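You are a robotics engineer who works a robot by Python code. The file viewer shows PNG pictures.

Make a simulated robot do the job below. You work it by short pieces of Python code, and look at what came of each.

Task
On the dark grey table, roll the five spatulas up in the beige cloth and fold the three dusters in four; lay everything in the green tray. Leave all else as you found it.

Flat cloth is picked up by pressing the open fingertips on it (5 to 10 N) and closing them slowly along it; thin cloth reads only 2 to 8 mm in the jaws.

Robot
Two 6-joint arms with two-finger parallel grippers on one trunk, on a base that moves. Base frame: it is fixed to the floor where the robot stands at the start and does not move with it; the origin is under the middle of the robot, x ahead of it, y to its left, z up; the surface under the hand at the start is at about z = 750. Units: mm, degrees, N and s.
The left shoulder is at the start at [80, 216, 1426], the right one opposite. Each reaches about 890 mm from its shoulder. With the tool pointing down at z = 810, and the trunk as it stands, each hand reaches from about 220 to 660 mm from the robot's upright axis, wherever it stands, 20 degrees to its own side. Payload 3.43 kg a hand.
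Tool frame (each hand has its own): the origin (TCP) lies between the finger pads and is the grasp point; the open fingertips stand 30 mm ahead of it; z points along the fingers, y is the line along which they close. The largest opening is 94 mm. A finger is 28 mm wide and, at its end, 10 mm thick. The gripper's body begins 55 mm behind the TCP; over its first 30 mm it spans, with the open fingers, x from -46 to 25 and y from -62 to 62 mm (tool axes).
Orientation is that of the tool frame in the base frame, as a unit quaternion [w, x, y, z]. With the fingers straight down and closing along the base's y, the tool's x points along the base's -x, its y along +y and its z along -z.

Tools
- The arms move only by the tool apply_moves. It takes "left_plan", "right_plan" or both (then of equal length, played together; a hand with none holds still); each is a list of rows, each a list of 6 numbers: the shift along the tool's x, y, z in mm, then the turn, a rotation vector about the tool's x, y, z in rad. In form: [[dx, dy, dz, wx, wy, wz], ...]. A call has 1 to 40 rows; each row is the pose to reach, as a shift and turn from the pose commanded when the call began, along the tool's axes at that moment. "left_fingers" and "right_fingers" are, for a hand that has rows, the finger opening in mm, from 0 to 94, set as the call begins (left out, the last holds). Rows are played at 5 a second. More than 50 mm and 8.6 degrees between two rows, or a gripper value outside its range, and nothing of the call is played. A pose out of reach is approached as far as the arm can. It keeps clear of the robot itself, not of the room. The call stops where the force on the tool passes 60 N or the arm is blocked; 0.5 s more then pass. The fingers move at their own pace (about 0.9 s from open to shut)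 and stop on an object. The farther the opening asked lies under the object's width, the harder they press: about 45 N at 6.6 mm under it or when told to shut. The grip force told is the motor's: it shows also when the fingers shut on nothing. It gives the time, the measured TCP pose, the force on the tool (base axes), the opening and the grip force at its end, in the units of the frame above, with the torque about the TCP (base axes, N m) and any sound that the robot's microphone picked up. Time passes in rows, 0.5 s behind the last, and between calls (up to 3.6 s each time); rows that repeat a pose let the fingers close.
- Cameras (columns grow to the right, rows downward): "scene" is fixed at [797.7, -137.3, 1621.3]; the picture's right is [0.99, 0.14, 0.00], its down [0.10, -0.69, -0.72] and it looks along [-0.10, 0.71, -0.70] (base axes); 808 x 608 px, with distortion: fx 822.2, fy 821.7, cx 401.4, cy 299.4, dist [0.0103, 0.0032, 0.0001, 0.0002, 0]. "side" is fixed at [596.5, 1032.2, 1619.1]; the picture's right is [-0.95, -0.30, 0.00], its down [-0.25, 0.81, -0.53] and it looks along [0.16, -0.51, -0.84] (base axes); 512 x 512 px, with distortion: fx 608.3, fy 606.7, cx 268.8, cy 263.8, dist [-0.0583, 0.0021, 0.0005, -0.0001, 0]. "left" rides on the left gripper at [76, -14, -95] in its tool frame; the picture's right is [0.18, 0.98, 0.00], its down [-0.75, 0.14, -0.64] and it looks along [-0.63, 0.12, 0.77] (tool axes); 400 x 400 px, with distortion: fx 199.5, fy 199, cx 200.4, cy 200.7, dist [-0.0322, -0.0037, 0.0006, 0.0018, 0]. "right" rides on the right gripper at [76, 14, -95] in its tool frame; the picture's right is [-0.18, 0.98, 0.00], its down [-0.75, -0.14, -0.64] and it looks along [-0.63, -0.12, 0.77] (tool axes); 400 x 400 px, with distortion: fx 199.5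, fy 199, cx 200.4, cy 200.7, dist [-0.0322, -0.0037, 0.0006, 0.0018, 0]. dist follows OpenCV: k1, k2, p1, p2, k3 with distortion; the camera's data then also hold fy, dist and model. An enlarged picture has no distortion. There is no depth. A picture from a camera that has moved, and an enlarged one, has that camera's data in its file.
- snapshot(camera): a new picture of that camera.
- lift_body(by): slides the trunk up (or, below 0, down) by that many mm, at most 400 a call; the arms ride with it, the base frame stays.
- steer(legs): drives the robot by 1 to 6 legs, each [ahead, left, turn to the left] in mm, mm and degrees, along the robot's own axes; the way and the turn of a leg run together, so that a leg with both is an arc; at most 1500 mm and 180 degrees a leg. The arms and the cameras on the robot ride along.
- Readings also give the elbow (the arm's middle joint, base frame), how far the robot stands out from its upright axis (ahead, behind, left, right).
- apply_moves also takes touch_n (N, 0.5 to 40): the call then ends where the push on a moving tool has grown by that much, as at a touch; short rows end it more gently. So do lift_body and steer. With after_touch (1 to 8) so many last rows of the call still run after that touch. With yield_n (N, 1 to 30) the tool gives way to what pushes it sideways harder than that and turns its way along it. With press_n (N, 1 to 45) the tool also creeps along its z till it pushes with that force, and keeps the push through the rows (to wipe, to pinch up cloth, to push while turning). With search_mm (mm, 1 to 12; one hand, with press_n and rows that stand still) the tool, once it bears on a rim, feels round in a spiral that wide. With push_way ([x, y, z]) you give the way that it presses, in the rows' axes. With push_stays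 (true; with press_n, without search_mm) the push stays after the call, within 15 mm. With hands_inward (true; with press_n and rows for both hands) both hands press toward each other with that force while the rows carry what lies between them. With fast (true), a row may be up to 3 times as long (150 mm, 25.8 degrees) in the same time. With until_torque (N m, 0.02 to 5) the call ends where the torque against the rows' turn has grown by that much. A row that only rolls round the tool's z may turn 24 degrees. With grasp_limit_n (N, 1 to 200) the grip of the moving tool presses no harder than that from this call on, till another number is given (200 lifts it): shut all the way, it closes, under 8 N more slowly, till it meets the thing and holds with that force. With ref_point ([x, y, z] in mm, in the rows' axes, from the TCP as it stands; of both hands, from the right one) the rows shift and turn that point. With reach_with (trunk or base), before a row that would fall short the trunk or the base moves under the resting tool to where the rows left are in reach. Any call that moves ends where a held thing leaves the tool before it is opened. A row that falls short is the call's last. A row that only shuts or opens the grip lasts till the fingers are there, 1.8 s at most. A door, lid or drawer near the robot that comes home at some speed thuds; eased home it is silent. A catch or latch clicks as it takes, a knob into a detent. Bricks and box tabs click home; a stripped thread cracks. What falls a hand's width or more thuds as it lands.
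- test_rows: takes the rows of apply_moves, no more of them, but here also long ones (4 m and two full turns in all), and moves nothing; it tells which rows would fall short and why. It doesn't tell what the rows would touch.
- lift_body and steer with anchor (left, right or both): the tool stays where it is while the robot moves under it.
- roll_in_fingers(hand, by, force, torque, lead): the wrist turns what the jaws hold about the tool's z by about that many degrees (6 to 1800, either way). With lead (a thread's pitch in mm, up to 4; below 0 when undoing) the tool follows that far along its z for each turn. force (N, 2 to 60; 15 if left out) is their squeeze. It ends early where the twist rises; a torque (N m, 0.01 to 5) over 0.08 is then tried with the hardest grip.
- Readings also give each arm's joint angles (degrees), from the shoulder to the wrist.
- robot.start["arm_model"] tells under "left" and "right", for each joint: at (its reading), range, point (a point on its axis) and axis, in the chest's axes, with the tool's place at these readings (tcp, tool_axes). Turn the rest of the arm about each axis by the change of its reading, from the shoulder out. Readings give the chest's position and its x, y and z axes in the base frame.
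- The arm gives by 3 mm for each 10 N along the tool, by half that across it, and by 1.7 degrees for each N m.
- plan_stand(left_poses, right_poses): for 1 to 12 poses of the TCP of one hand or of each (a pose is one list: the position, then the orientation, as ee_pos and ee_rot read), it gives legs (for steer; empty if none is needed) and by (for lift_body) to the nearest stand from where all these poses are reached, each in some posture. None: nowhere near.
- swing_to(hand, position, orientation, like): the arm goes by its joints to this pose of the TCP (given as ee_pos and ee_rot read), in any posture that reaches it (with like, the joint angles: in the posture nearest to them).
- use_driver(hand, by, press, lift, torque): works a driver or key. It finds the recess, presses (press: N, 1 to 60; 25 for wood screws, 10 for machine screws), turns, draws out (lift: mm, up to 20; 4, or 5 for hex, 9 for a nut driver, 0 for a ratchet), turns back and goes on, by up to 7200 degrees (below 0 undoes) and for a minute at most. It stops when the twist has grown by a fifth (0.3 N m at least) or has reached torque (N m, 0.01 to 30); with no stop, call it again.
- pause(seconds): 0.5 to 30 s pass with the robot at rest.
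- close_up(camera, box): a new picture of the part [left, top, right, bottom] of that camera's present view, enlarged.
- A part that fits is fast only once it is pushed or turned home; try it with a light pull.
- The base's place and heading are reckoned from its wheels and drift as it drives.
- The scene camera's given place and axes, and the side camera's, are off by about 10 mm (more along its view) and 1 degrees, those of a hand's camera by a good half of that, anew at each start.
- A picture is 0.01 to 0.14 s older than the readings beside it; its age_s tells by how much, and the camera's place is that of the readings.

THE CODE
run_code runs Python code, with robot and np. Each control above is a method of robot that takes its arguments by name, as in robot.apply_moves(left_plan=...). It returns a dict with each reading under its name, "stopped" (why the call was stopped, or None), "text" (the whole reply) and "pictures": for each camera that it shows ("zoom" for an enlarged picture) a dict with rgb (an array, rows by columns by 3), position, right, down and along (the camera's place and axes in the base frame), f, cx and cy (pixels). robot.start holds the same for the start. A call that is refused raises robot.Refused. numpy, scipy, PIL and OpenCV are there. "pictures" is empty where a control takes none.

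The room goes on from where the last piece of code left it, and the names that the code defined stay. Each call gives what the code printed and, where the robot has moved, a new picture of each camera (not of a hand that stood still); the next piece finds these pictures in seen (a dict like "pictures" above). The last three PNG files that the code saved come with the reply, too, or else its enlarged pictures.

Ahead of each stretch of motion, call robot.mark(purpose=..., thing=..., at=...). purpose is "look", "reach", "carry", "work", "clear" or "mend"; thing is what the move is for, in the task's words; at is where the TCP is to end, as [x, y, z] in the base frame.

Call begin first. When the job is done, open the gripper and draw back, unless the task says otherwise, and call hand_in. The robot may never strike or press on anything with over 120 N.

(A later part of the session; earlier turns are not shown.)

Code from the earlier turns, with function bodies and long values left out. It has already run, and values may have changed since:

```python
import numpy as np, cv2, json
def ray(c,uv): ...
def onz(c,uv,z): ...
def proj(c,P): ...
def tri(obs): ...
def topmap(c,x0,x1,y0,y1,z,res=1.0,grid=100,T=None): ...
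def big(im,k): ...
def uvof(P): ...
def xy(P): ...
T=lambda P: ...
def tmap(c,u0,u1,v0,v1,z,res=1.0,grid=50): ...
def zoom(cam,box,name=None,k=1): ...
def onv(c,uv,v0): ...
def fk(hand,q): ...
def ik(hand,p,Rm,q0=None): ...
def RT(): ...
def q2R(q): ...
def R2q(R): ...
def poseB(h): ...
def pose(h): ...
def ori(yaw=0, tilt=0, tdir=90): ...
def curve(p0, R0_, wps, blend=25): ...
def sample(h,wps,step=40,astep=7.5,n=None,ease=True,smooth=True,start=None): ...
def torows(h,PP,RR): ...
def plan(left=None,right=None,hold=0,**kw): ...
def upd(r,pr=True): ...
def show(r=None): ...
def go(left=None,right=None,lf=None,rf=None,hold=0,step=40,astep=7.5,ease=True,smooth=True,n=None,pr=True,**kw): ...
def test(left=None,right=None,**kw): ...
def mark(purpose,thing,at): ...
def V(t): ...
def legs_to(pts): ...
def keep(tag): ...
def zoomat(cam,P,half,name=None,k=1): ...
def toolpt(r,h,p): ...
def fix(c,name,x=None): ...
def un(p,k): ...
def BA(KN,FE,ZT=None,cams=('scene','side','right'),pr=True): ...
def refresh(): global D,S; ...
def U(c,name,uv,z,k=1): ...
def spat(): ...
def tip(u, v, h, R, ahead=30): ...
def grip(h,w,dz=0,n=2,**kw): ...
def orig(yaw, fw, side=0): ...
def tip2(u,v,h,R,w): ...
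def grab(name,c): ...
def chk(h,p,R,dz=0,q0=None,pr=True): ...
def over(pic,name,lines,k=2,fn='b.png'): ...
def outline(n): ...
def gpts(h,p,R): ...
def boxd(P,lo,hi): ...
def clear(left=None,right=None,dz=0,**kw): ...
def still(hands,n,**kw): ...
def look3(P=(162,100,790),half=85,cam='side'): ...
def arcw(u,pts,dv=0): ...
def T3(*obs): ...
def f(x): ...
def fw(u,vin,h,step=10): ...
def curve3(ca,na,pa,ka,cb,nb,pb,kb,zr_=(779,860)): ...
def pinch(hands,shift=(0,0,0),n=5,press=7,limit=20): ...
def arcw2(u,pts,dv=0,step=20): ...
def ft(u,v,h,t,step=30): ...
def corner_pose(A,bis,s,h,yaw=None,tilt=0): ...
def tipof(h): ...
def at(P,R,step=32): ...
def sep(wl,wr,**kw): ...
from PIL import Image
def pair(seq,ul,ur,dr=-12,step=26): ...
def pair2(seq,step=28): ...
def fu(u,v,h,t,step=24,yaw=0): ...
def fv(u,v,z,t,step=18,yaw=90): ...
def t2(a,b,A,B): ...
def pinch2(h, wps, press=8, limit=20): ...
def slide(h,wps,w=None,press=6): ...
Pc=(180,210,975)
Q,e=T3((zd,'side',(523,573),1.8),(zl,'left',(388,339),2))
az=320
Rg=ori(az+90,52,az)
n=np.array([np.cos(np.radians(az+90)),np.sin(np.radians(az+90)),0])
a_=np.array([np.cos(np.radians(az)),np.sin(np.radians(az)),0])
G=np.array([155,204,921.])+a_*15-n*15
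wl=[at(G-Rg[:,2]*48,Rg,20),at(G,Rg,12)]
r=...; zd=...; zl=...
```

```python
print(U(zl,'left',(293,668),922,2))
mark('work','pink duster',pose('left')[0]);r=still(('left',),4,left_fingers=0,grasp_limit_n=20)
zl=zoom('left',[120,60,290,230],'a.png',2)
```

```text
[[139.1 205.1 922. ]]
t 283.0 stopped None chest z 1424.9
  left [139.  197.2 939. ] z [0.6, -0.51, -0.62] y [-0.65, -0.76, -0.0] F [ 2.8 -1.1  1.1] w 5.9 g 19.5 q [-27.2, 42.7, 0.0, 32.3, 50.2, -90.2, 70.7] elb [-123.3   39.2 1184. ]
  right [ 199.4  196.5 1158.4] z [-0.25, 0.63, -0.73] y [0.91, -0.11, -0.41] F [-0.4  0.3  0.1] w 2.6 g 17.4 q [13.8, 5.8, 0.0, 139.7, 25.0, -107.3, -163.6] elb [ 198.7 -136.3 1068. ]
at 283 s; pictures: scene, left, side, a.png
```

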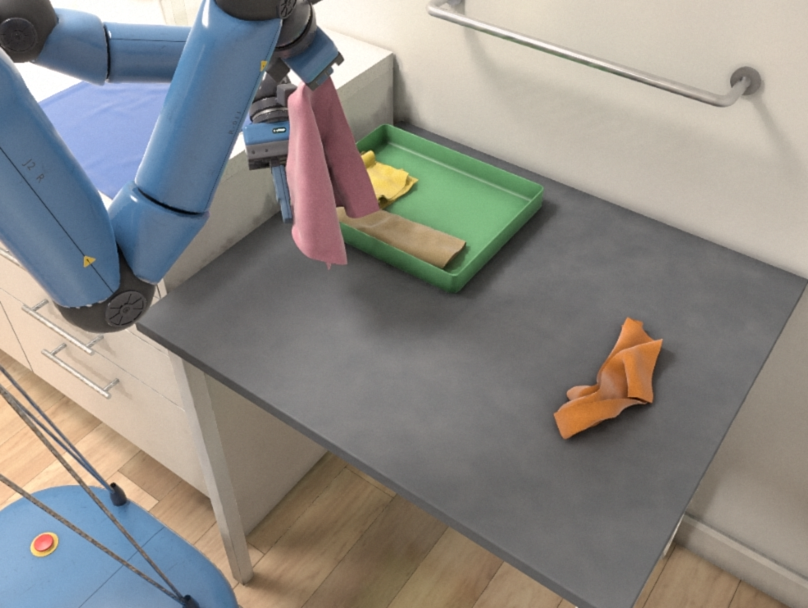

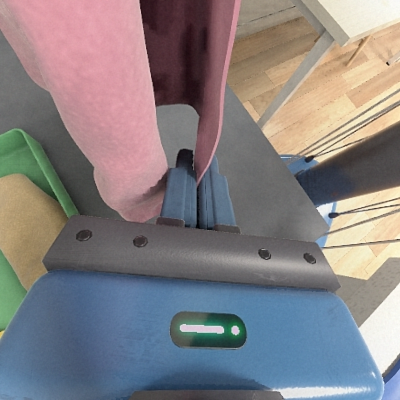

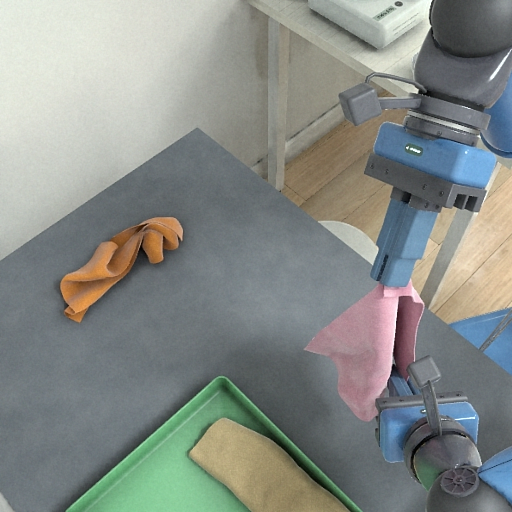

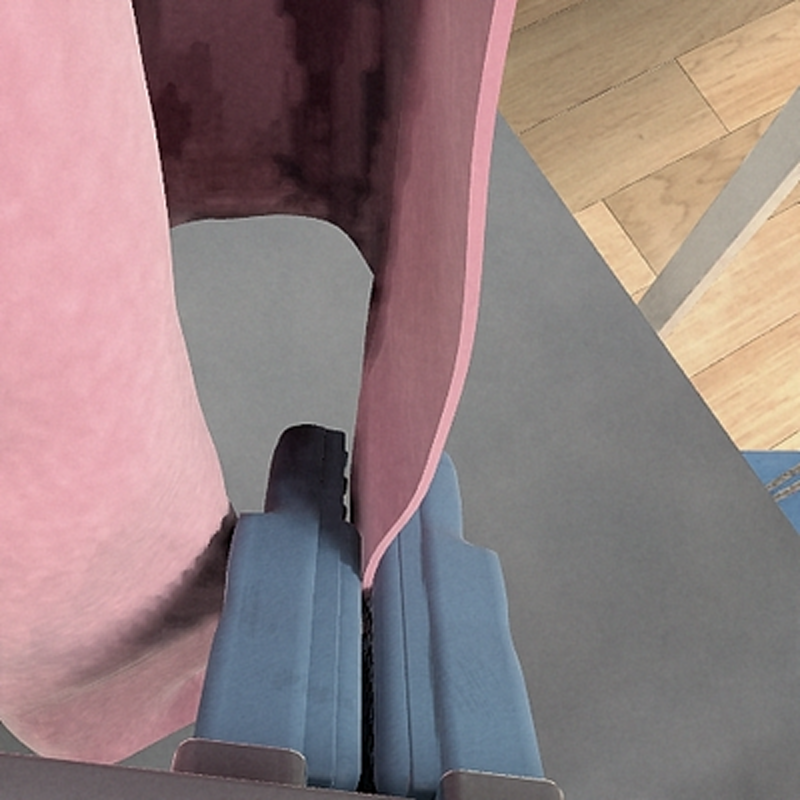

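```python
Rh=ori(90,20,90)
wl=[at((112,168,948),ori(62,42,335),26),at((90,148,992),ori(78,26,20),26),at((100,130,1016),Rh,26)]
wr=[at((228,200,1128),ori(145,41,103),26),at((275,172,1098),ori(118,34,95),26),at((320,130,1016),Rh,26)]
d=sep(wl,wr);cl=clear(wl,wr);r=robot.test_rows(**plan(wl,wr));print(r['text'])
N=len(d)
for h,w in (('left',wl),('right',wr)):
    P_,R_=sample(h,w,n=N);print(h,(P_+R_[:,:,2]*30)[:,2].round())
```

```text
sep [219. 217. 216. 214. 214. 214. 215. 217. 218. 218. 219. 220.]
{'left ik': 0, 'left j6': -111, 'left j7': 136, 'left table': 168, 'right ik': 0, 'right j6': -113, 'right j7': 161, 'right table': 261, 'arms': 65}
every row is in reach
left [ 926.  937.  948.  958.  969.  979.  988.  996. 1002. 1008. 1014. 1016.]
right [1136. 1133. 1129. 1124. 1117. 1108. 1098. 1086. 1069. 1050. 1028. 1016.]
at 287 s; pictures: scene, side
```

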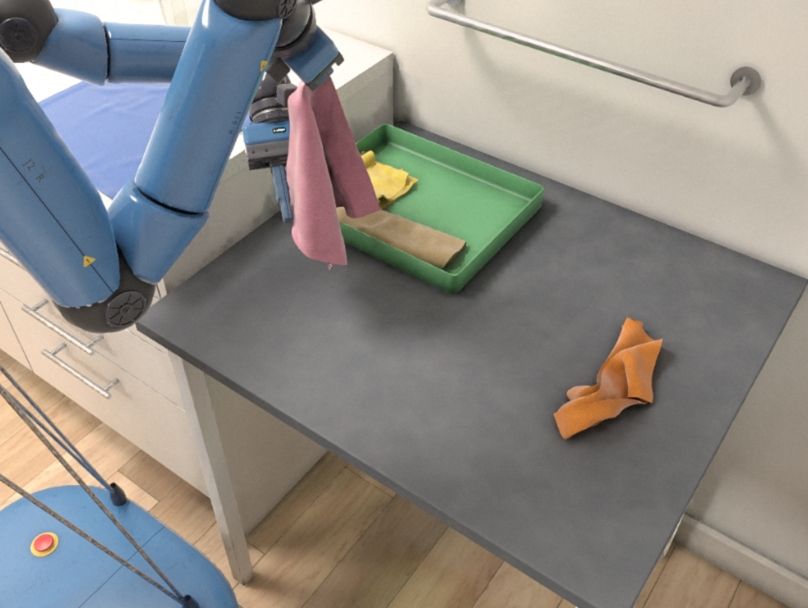

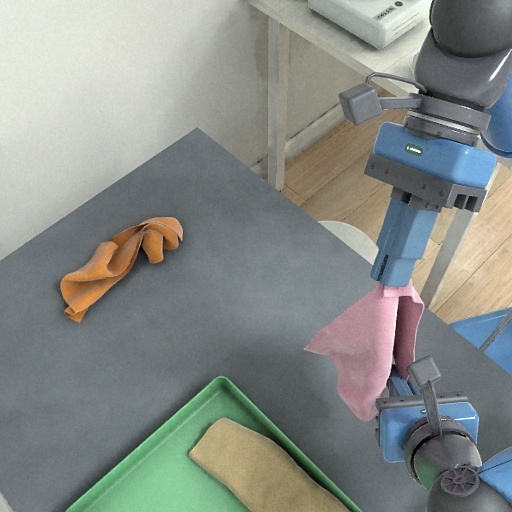

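```python
mark('work','pink duster',wr[-1][0]);r=go(wl,wr,n=14);print(tipof('left'),tipof('right'))
```

```text
t 290.2 stopped None chest z 1424.9
  left [  99.5  120.1 1044.8] z [0.0, 0.34, -0.94] y [0.01, -0.94, -0.34] F [ 1.1  3.8 -0.3] w 5.9 g 19.4 q [-53.5, 17.9, 0.0, 105.9, -17.2, -110.8, 136.5] elb [-131.6 -116.5 1092. ]
  right [ 319.4  120.  1043.5] z [0.0, 0.35, -0.94] y [0.0, -0.94, -0.35] F [-3.3  1.5  0.5] w 2.6 g 16.7 q [27.8, -2.1, 0.0, 131.9, 10.1, -111.4, -113.4] elb [ 191.6 -187.2 1062. ]
[  99.6  130.3 1016.6] [ 319.4  130.4 1015.4]
at 290 s; pictures: scene, right, left, side
```

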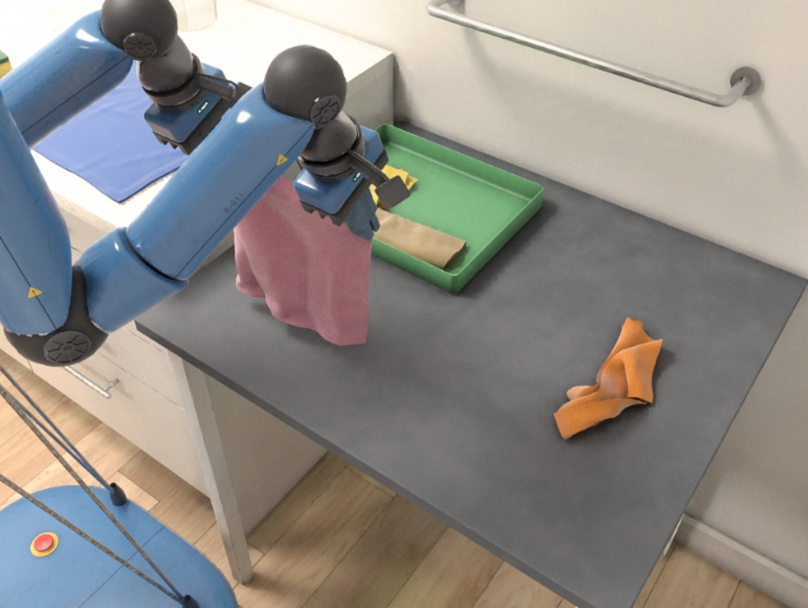

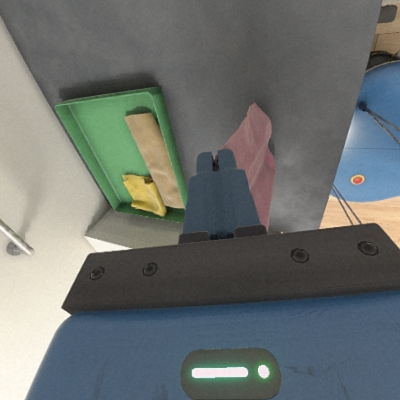

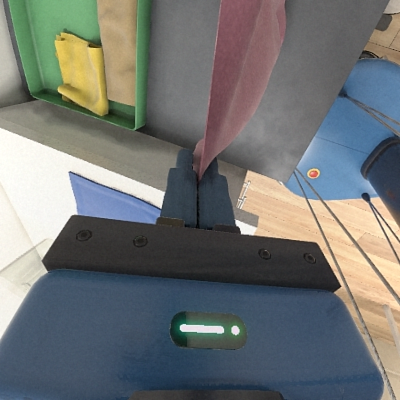

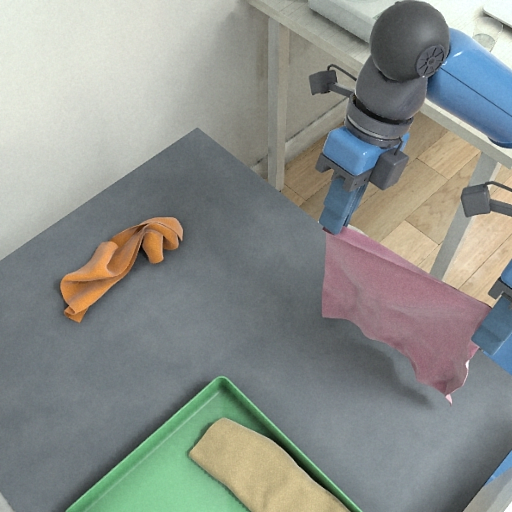

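```python
zs=zoomat('scene',(210,120,915),110,'a.png');zd=zoomat('side',(210,120,915),125,'b.png',k=1.5)
zl=zoom('left',[100,0,340,240],'c.png',2)
```

```text
at 292 s; pictures: a.png, b.png, c.png
```

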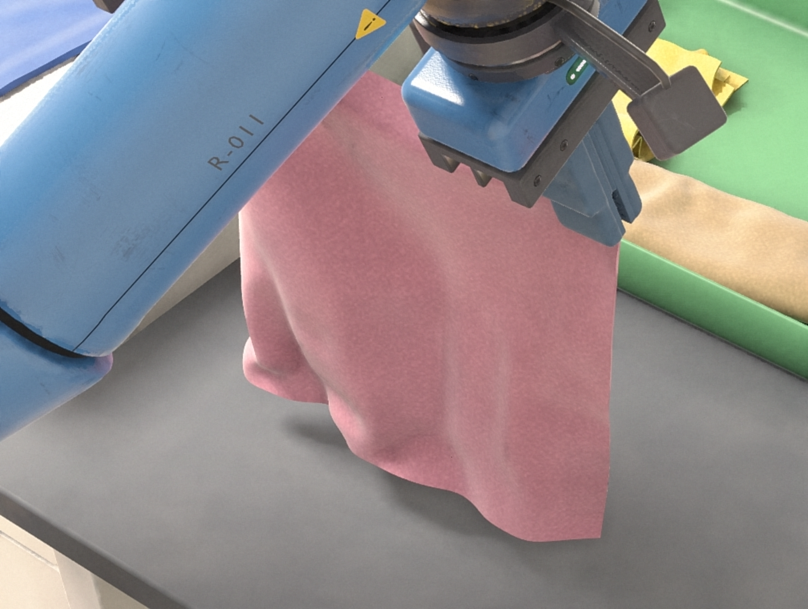

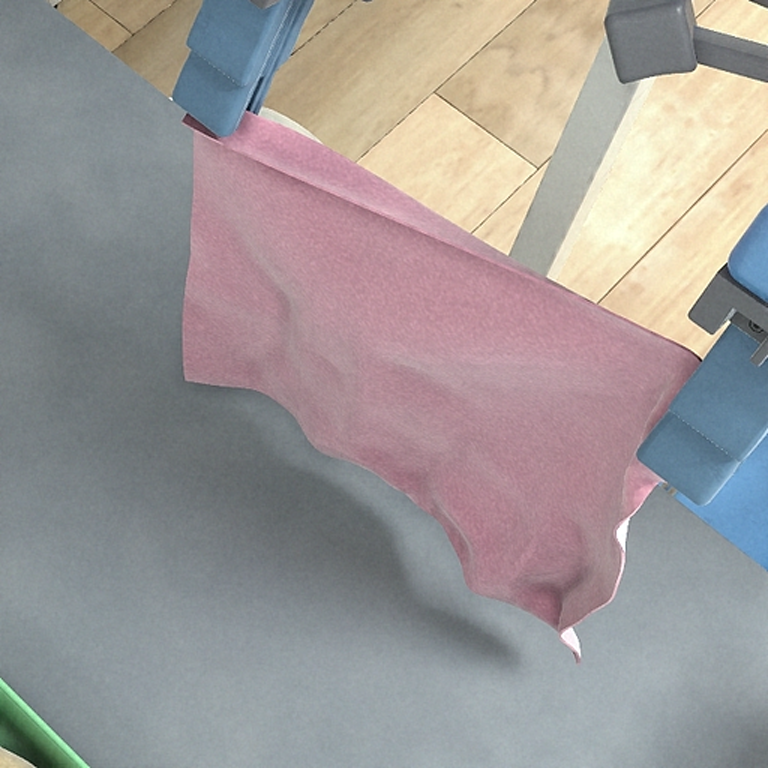

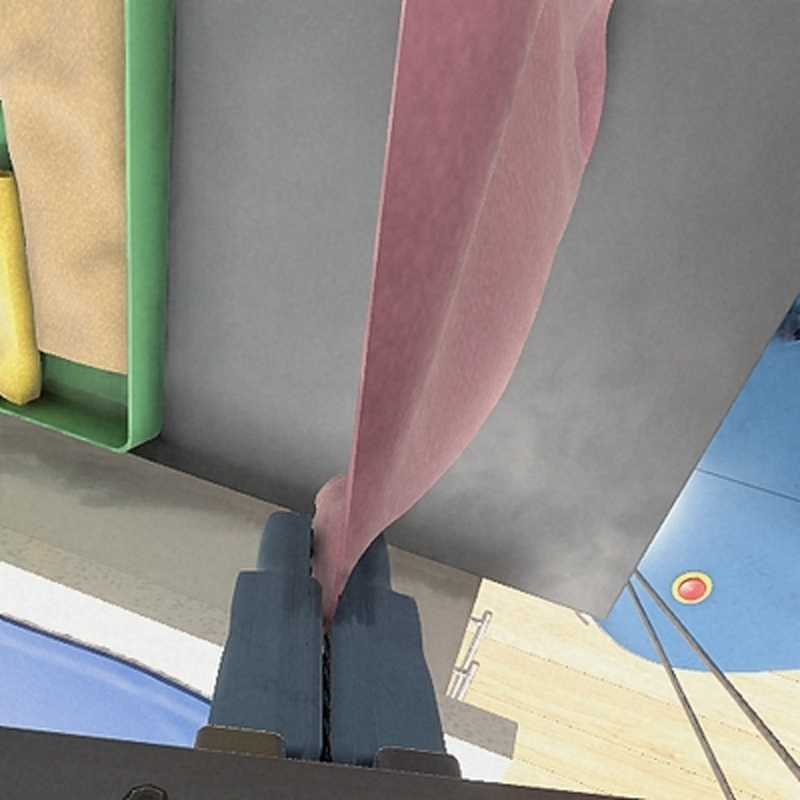

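```python
print(T3((zs,'scene',(601,537),1),(zd,'side',(186,380),1.5)))
curve3(zs,'scene',[(530,541),(490,520),(455,492),(400,477),(350,450),(330,408),(290,400),(248,383)],1,zd,'side',[(186,380),(260,392),(295,420),(320,450),(370,470),(415,503),(450,540),(470,590),(520,607),(560,632),(579,662)],1.5,(780,900))
z2=zoomat('side',(110,130,830),40,'a.png',k=1.5);z3=zoomat('scene',(110,130,830),45,'b.png')
```

```text
(array([308.6, 135.6, 806. ]), [0.1, 0.1])
(530, 541) [281.1 115.1 803.8] 0.5
(490, 520) [257.2 113.9 804.8] 0.1
(455, 492) [232.8 116.6 807.2] 0.4
(400, 477) [203.8 108.9 806.8] 0.3
(350, 450) [170.1 109.3 805.5] 0.3
(330, 408) [143.8 123.9 808.5] 0.1
(290, 400) [124.3 115.4 809.8] 0.2
(248, 383) [ 96.  113.8 807.2] 0.1
at 292 s; pictures: a.png, b.png
```

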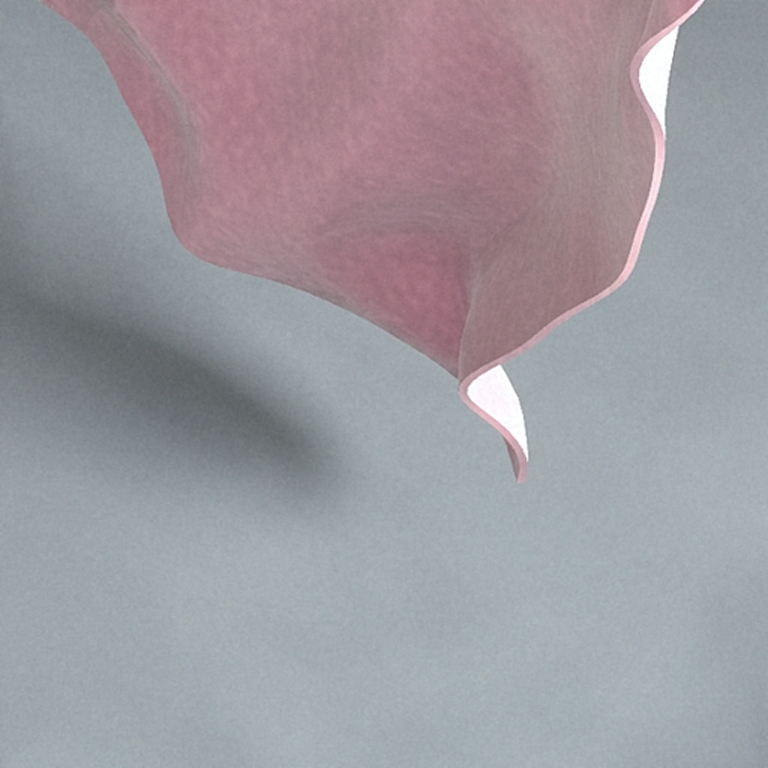

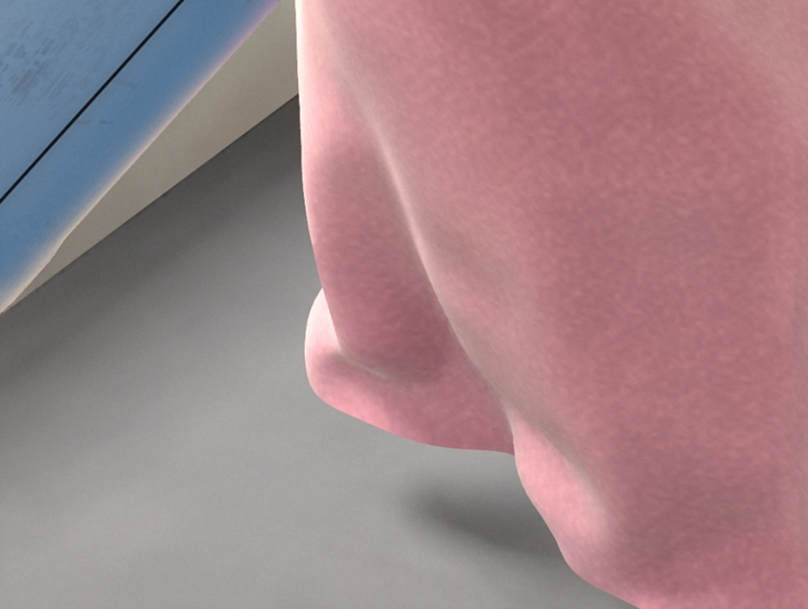

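```python
wl,wr=pair([(138,216,20),(172,201,20),(224,168,21),(263,128,22),(288,90,23)],100,320,dr=0,step=24)
cl=clear(wl,wr);r=robot.test_rows(**plan(wl,wr));print(r['text'])
if 'short' not in r['text']:
    mark('work','pink duster',wr[-1][0]);r=go(wl,wr);print(tipof('left'),tipof('right'))
    zs=zoomat('scene',(205,200,810),95,'a.png');zd=zoomat('side',(205,250,850),110,'b.png',k=1.5)
    Image.fromarray(tmap(fix(zs,'scene'),50,370,80,320,782,0.4,20)).save('c.png')
```

```text
{'left ik': 0, 'left j6': -109, 'left j7': 137, 'left table': 137, 'right ik': 0, 'right j6': -109, 'right j7': 114, 'right table': 137, 'arms': 65}
every row is in reach
t 294.8 stopped None chest z 1424.9
  left [ 99.7 275.7 896.9] z [-0.0, 0.39, -0.92] y [-0.0, -0.92, -0.39] F [0.8 2.9 1.4] w 5.9 g 20.1 q [-40.7, 30.3, 0.0, 58.3, -15.8, -72.0, 134.0] elb [-108.6  -40.7 1131. ]
  right [320.1 275.7 897.7] z [-0.0, 0.39, -0.92] y [0.0, -0.92, -0.39] F [-2.2  1.2  1.3] w 2.6 g 16.9 q [18.5, 11.3, 0.0, 87.1, 7.7, -76.9, -109.7] elb [ 216.2 -106.  1077. ]
[ 99.6 287.3 869.2] [320.1 287.4 870.1]
at 295 s; pictures: scene, right, left, side, a.png, b.png, c.png
```

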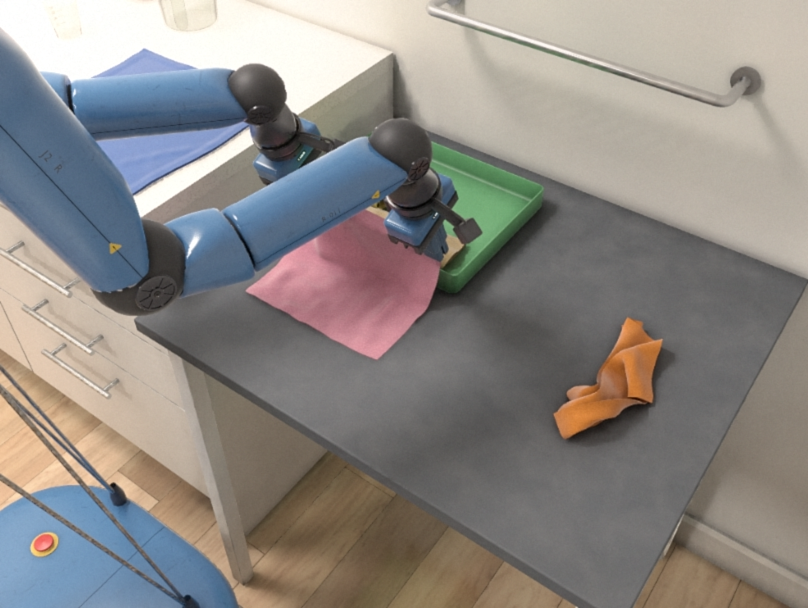

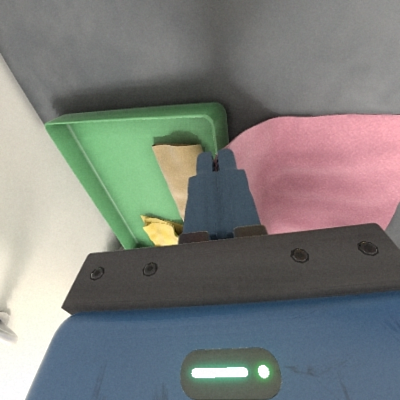

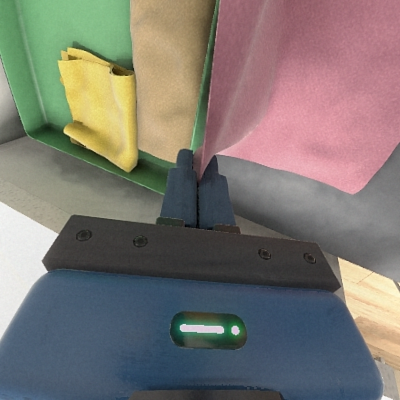

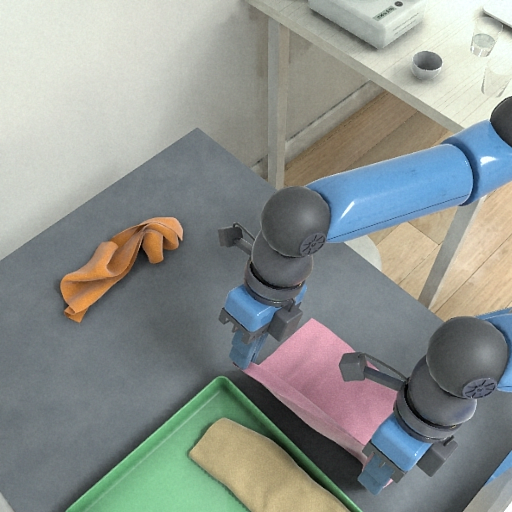

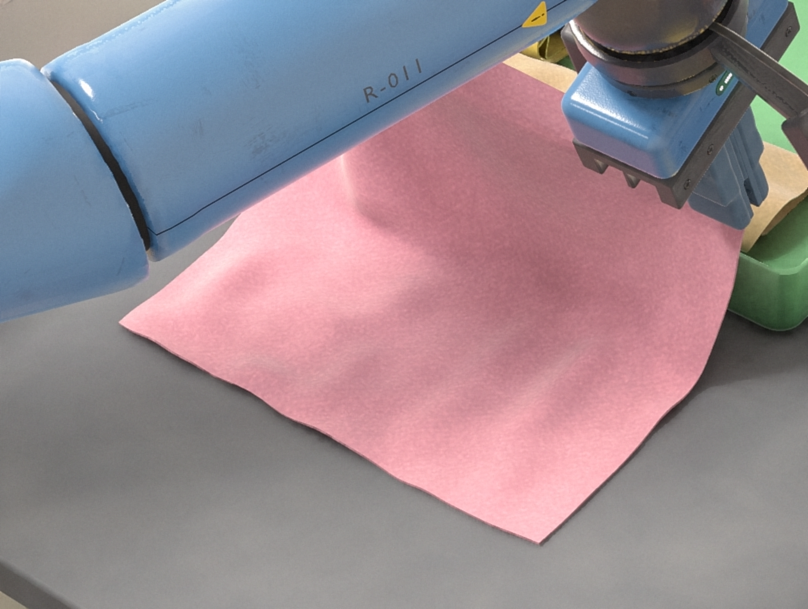

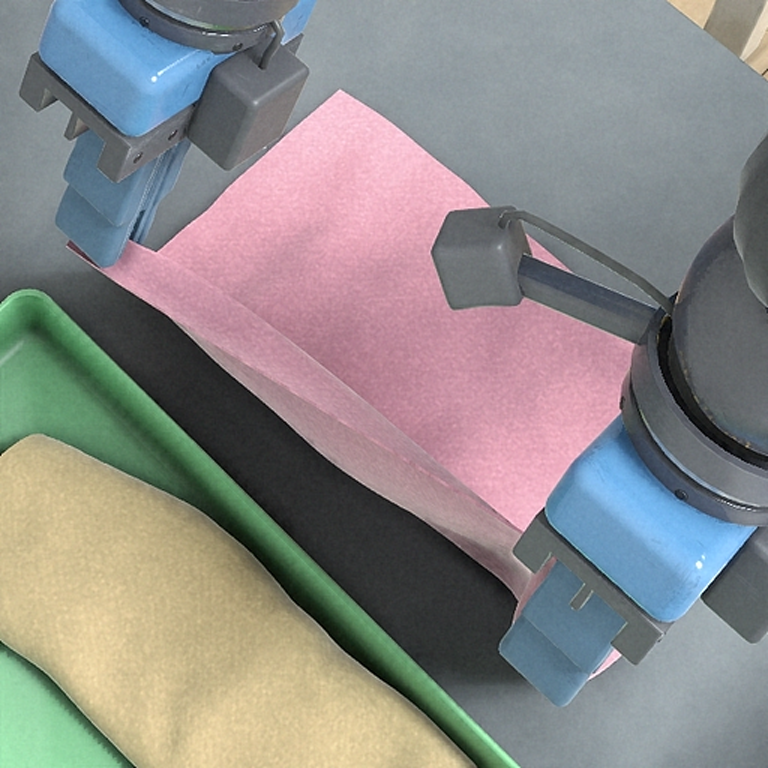

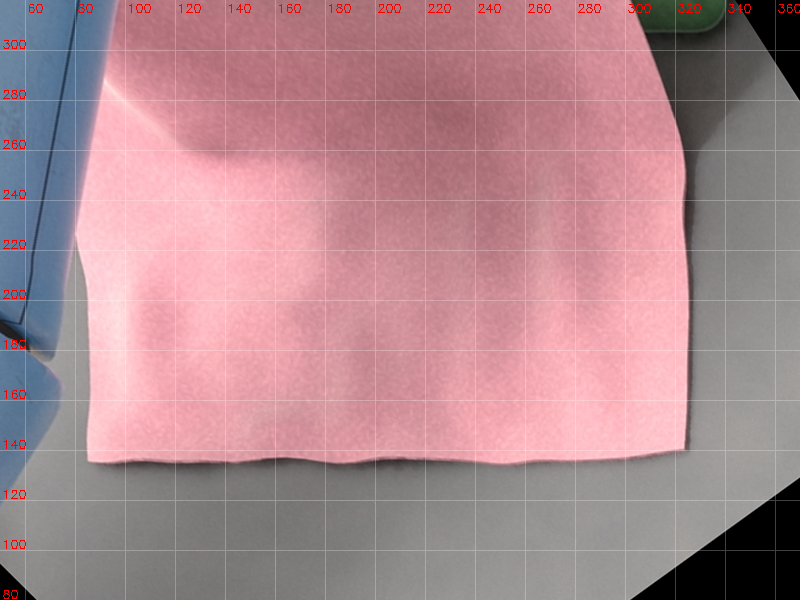

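```python
wl,wr=pair2([((95,250,82),(315,252,82),24),((89,208,56),(309,211,56),25),((85,180,32),(305,183,32),25),((84,167,19),(304,170,19),26)],step=26)
cl=clear(wl,wr);r=robot.test_rows(**plan(wl,wr));print(r['text'])
if 'short' not in r['text']:
    mark('work','pink duster',wr[-1][0]);r=go(wl,wr);print(tipof('left'),tipof('right'))
    zs=zoomat('scene',(205,200,790),80,'a.png');zd=zoomat('side',(205,200,790),95,'b.png',k=1.5)
    a=tmap(fix(zd,'side'),50,360,100,290,784,0.4,20);b_=tmap(fix(zs,'scene'),50,360,100,290,782,0.4,20)
    Image.fromarray(np.vstack([a,b_])).save('c.png')
```

```text
{'left ik': 0, 'left j6': -74, 'left j7': 147, 'left table': 62, 'left counter': 50, 'right ik': 0, 'right j6': -77, 'right j7': 117, 'right table': 62, 'arms': 65}
every row is in reach
t 296.6 stopped None chest z 1424.9
  left [ 84.5 154.4 825.4] z [0.0, 0.44, -0.9] y [0.0, -0.9, -0.44] F [0.4 3.1 0.8] w 5.9 g 19.1 q [-50.8, 12.7, 0.0, 71.3, -21.6, -68.3, 146.8] elb [-160.6 -130.3 1080. ]
  right [303.5 156.6 826.2] z [-0.0, 0.43, -0.9] y [-0.0, -0.9, -0.43] F [-1.6  1.2 -0.1] w 2.6 g 17.4 q [23.5, -8.1, 0.0, 95.8, 11.5, -64.3, -116.9] elb [ 173.8 -221.2 1061. ]
[ 84.6 167.6 798.5] [303.4 169.6 799.2]
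at 297 s; pictures: scene, right, left, side, a.png, b.png, c.png
```

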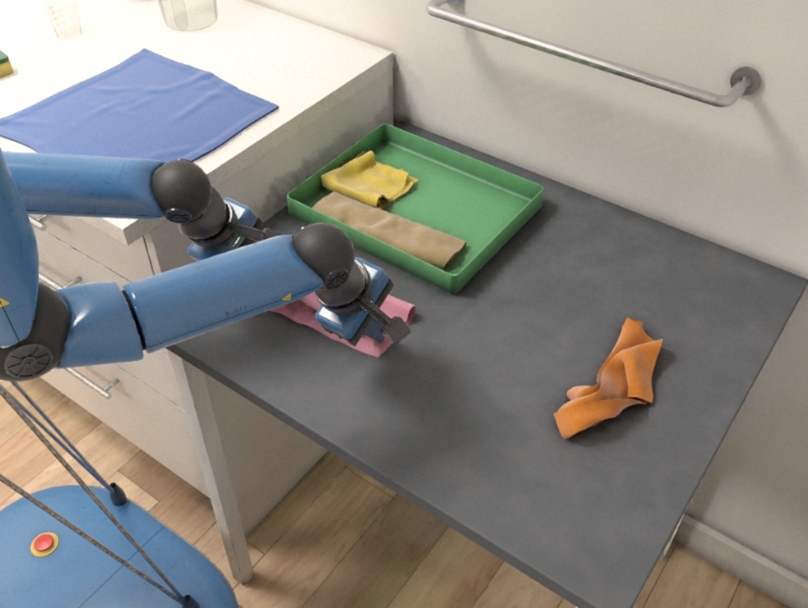

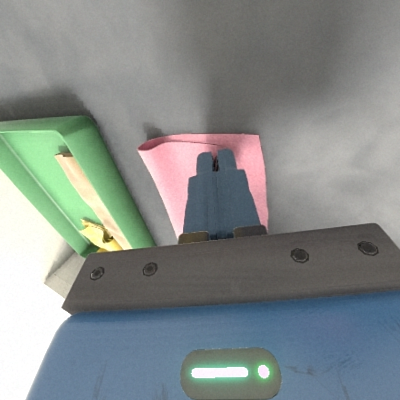

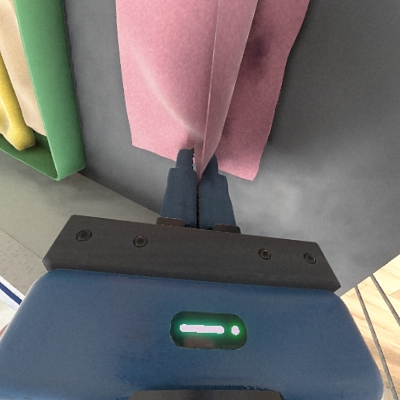

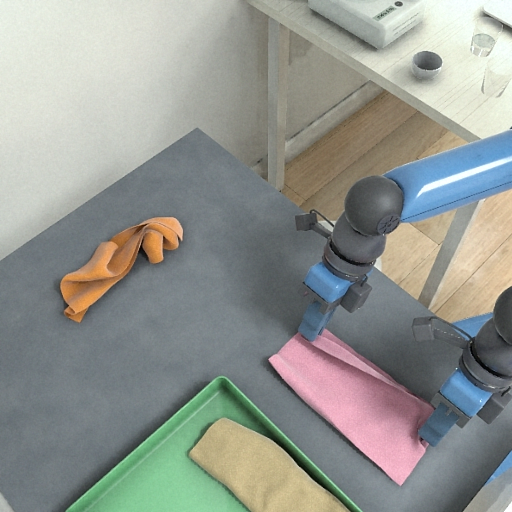

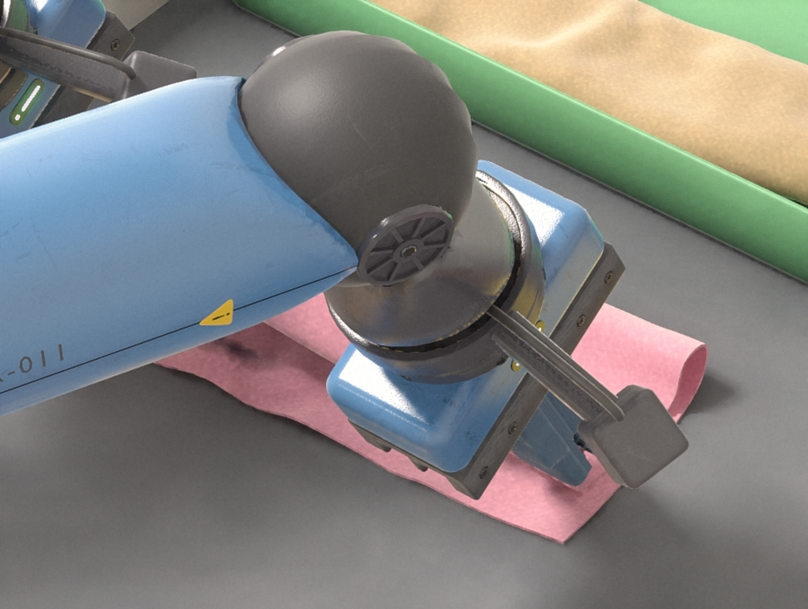

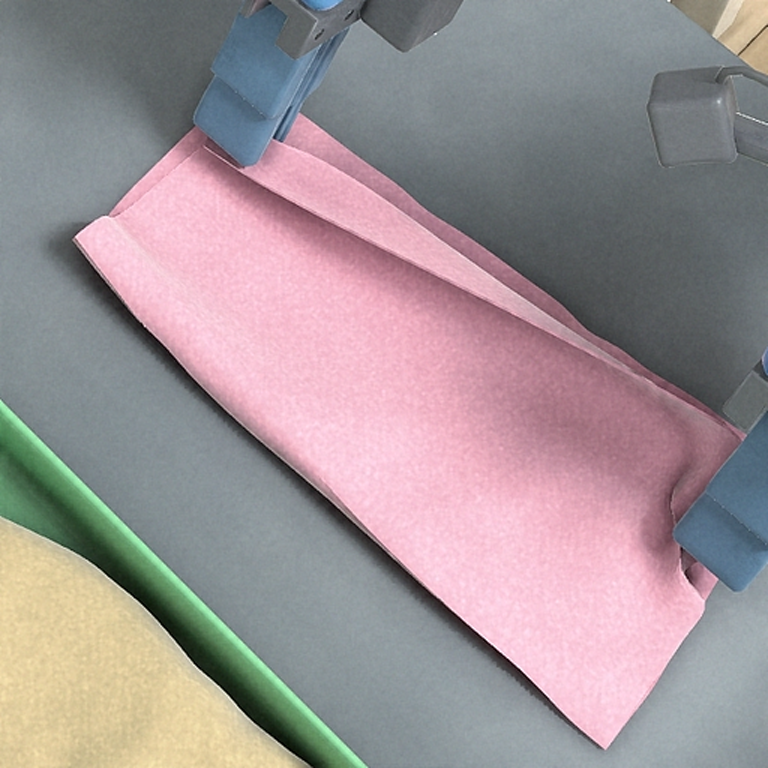

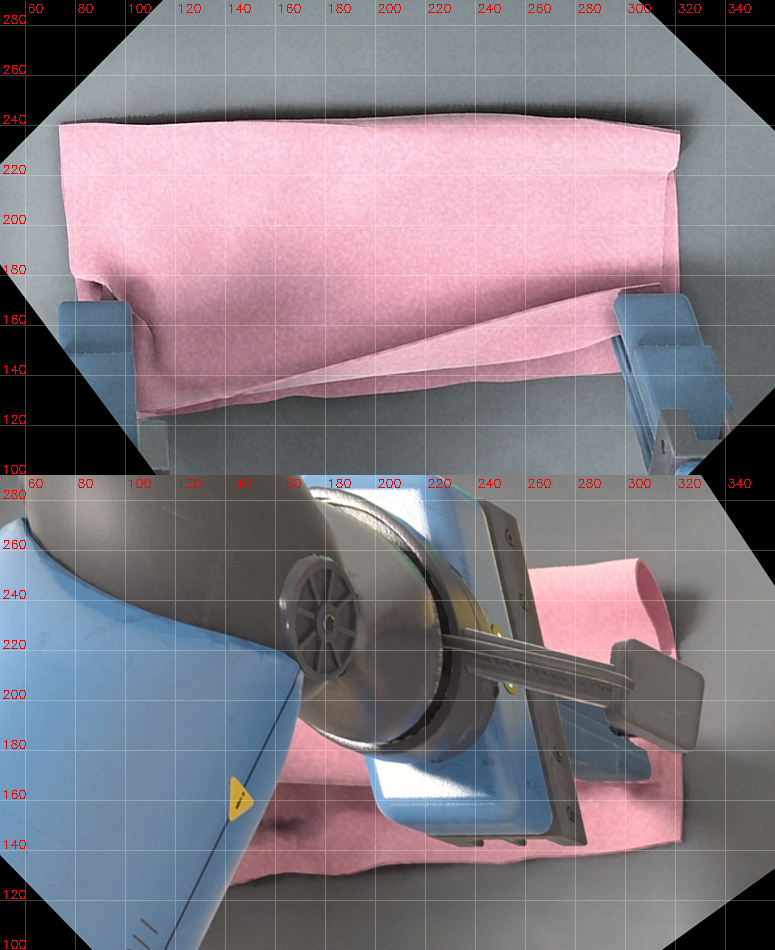

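```python
pl,Rl=pose('left');pr_,Rr=pose('right')
wl=[(pl+[0,-4,8],Rl,2.2),(pl+[-4,-14,58],Rl,26)]
wr=[(pr_+[0,-3,8],Rr,2.2),(pr_+[0,-8,58],Rr,26)]
r=robot.test_rows(**plan(wl,wr));print(r['text'])
mark('clear','pink duster',wr[-1][0]);r=go(wl,wr,lf=60,rf=56)
zs=zoomat('scene',(205,200,790),80,'a.png');zd=zoomat('side',(205,200,790),95,'b.png',k=1.5)
```

```text
every row is in reach
t 299.9 stopped None chest z 1424.9
  left [ 80.5 140.  883. ] z [0.0, 0.44, -0.9] y [0.0, -0.9, -0.44] F [ 0.3  3.6 -1.8] w 60.1 g 0.1 q [-52.0, 9.5, 0.0, 86.1, -20.6, -79.5, 143.5] elb [-174.7 -143.9 1074. ]
  right [303.7 149.  884.3] z [-0.0, 0.43, -0.9] y [-0.0, -0.9, -0.43] F [-2.2  1.1  0.2] w 56.4 g 0.1 q [24.1, -9.8, 0.0, 107.8, 10.9, -74.7, -115.5] elb [ 169.8 -230.3 1062. ]
at 300 s; pictures: scene, right, left, side, a.png, b.png
```

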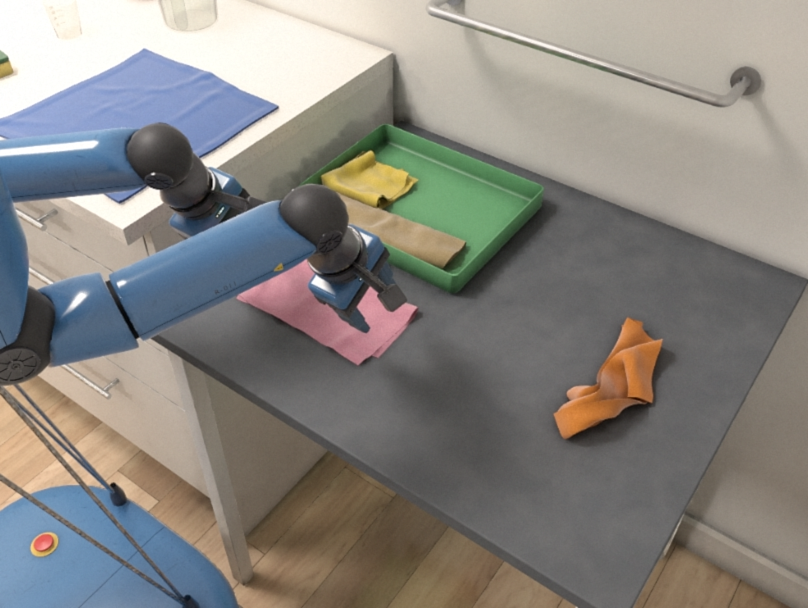

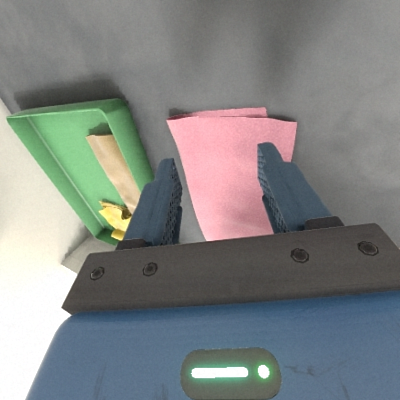

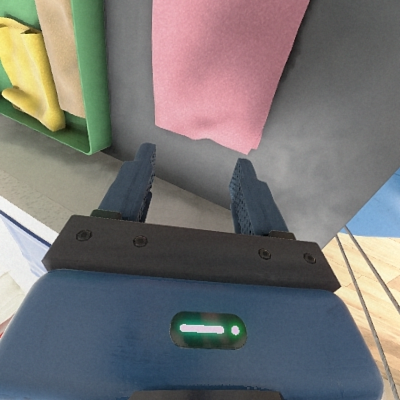

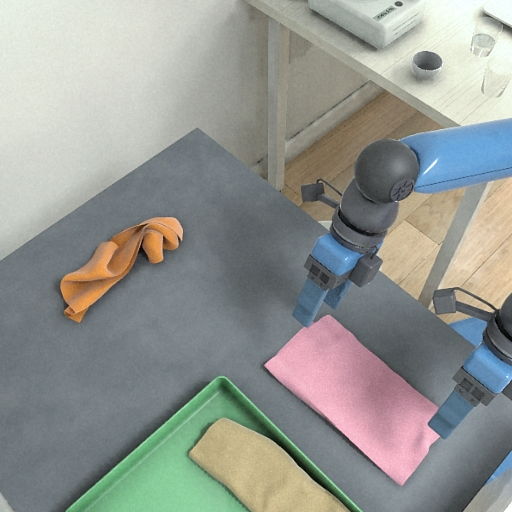

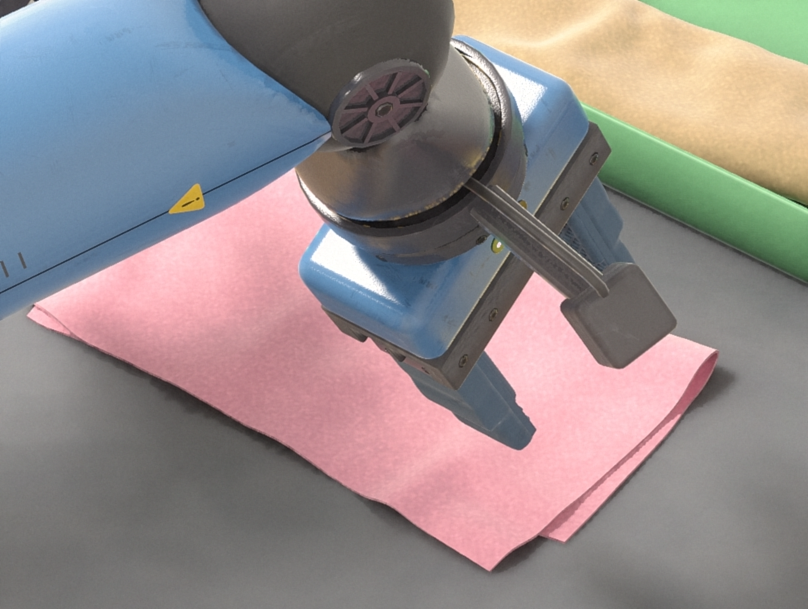

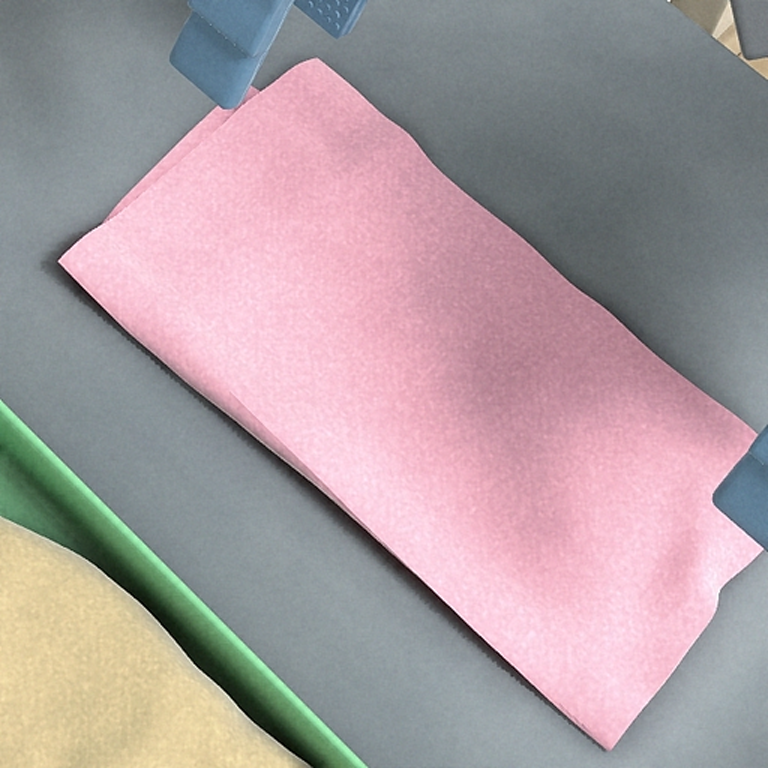

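```python
a=tmap(fix(zd,'side'),50,360,90,280,783,0.4,20);b_=tmap(fix(zs,'scene'),50,360,90,280,782,0.4,20)
Image.fromarray(np.vstack([a,b_])).save('c.png')
zr=zoom('right',[150,70,320,240],'a.png',2)
Image.fromarray(tmap(fix(zr,'right'),270,350,100,270,782,0.2,10)).save('b.png')
```

```text
at 300 s; pictures: c.png, a.png, b.png
```

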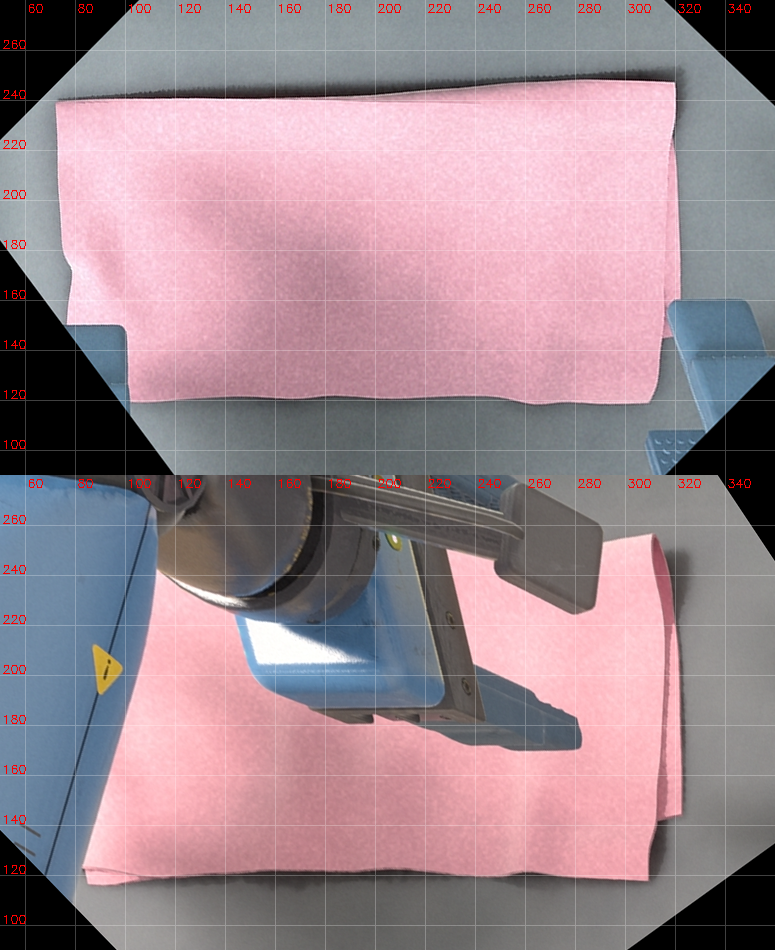

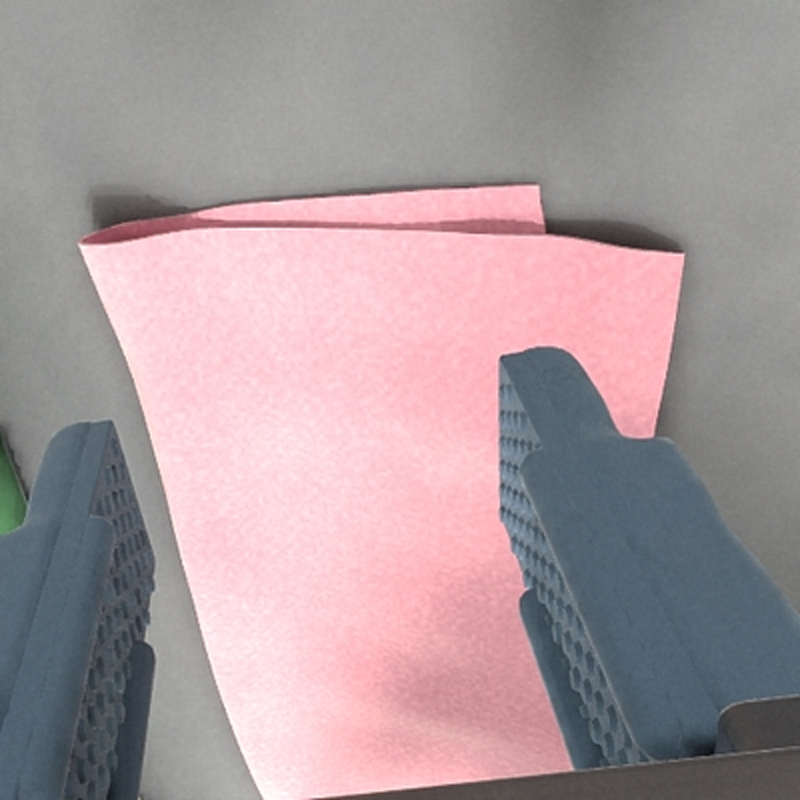

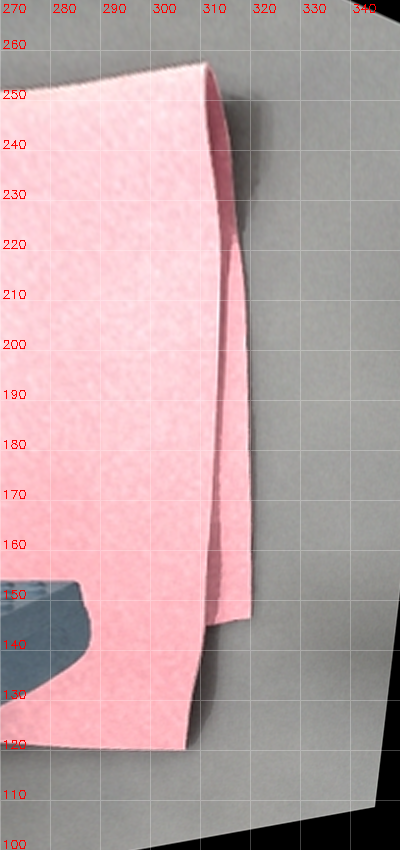

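```python
Rt=ori(0,6,0)
wl=[at((40,120,930),ori(97,28,75),30),at((-35,72,1005),ori(110,35,50),30)]
wr=[(tip(303,170,52,ori(14,7,40)),ori(14,7,40),30),(tip(302,173,24,Rt),Rt,20),(tip(302,173,7,Rt),Rt,12)]
cl=clear(wl,wr);r=robot.test_rows(**plan(wl,wr));print(r['text'])
if 'short' not in r['text']:
    mark('reach','pink duster',wr[-1][0]);r=go(wl,wr,lf=38,rf=36)
    r=still(('right',),2,press_n=4)
    zr=zoom('right',[110,60,310,260],'a.png',2);zs=zoomat('scene',(280,190,790),55,'b.png')
```

```text
{'left ik': 0, 'left j6': -88, 'left j7': 148, 'left counter': 49, 'left table': 125, 'right ik': 0, 'right j6': -91, 'right j7': 111, 'right table': 74, 'arms': 75}
every row is in reach
t 303.4 stopped None chest z 1424.9
  left [ -45.5   57.8 1029.8] z [0.37, 0.44, -0.82] y [0.4, -0.87, -0.29] F [1.2 2.5 1. ] w 37.3 g 0.1 q [-36.9, -18.4, 0.0, 138.7, 1.2, -85.1, 147.8] elb [-299.6 -264.9 1070. ]
  right [299.3 173.2 816.3] z [0.1, 0.01, -0.99] y [-0.99, 0.01, -0.1] F [-1.7 -0.  -1. ] w 36.6 g 0.1 q [13.7, 6.1, 0.0, 81.8, -5.8, -86.1, -13.8] elb [ 198.6 -134.1 1069. ]
t 304.0 stopped None chest z 1425.0
  left [ -45.6   57.4 1029.8] z [0.37, 0.44, -0.82] y [0.4, -0.87, -0.29] F [1.1 2.6 1. ] w 37.3 g 0.1 q [-37.0, -18.5, 0.0, 138.7, 1.1, -85.1, 147.9] elb [-299.6 -264.9 1070. ]
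  right [299.3 173.2 814.8] z [0.1, 0.01, -0.99] y [-0.99, 0.01, -0.1] F [-1.1 -0.6  4.3] w 36.3 g 0.0 q [13.8, 6.2, 0.0, 81.4, -5.7, -85.7, -13.8] elb [ 199.5 -133.6 1069. ]
at 304 s; pictures: scene, right, left, side, a.png, b.png
```

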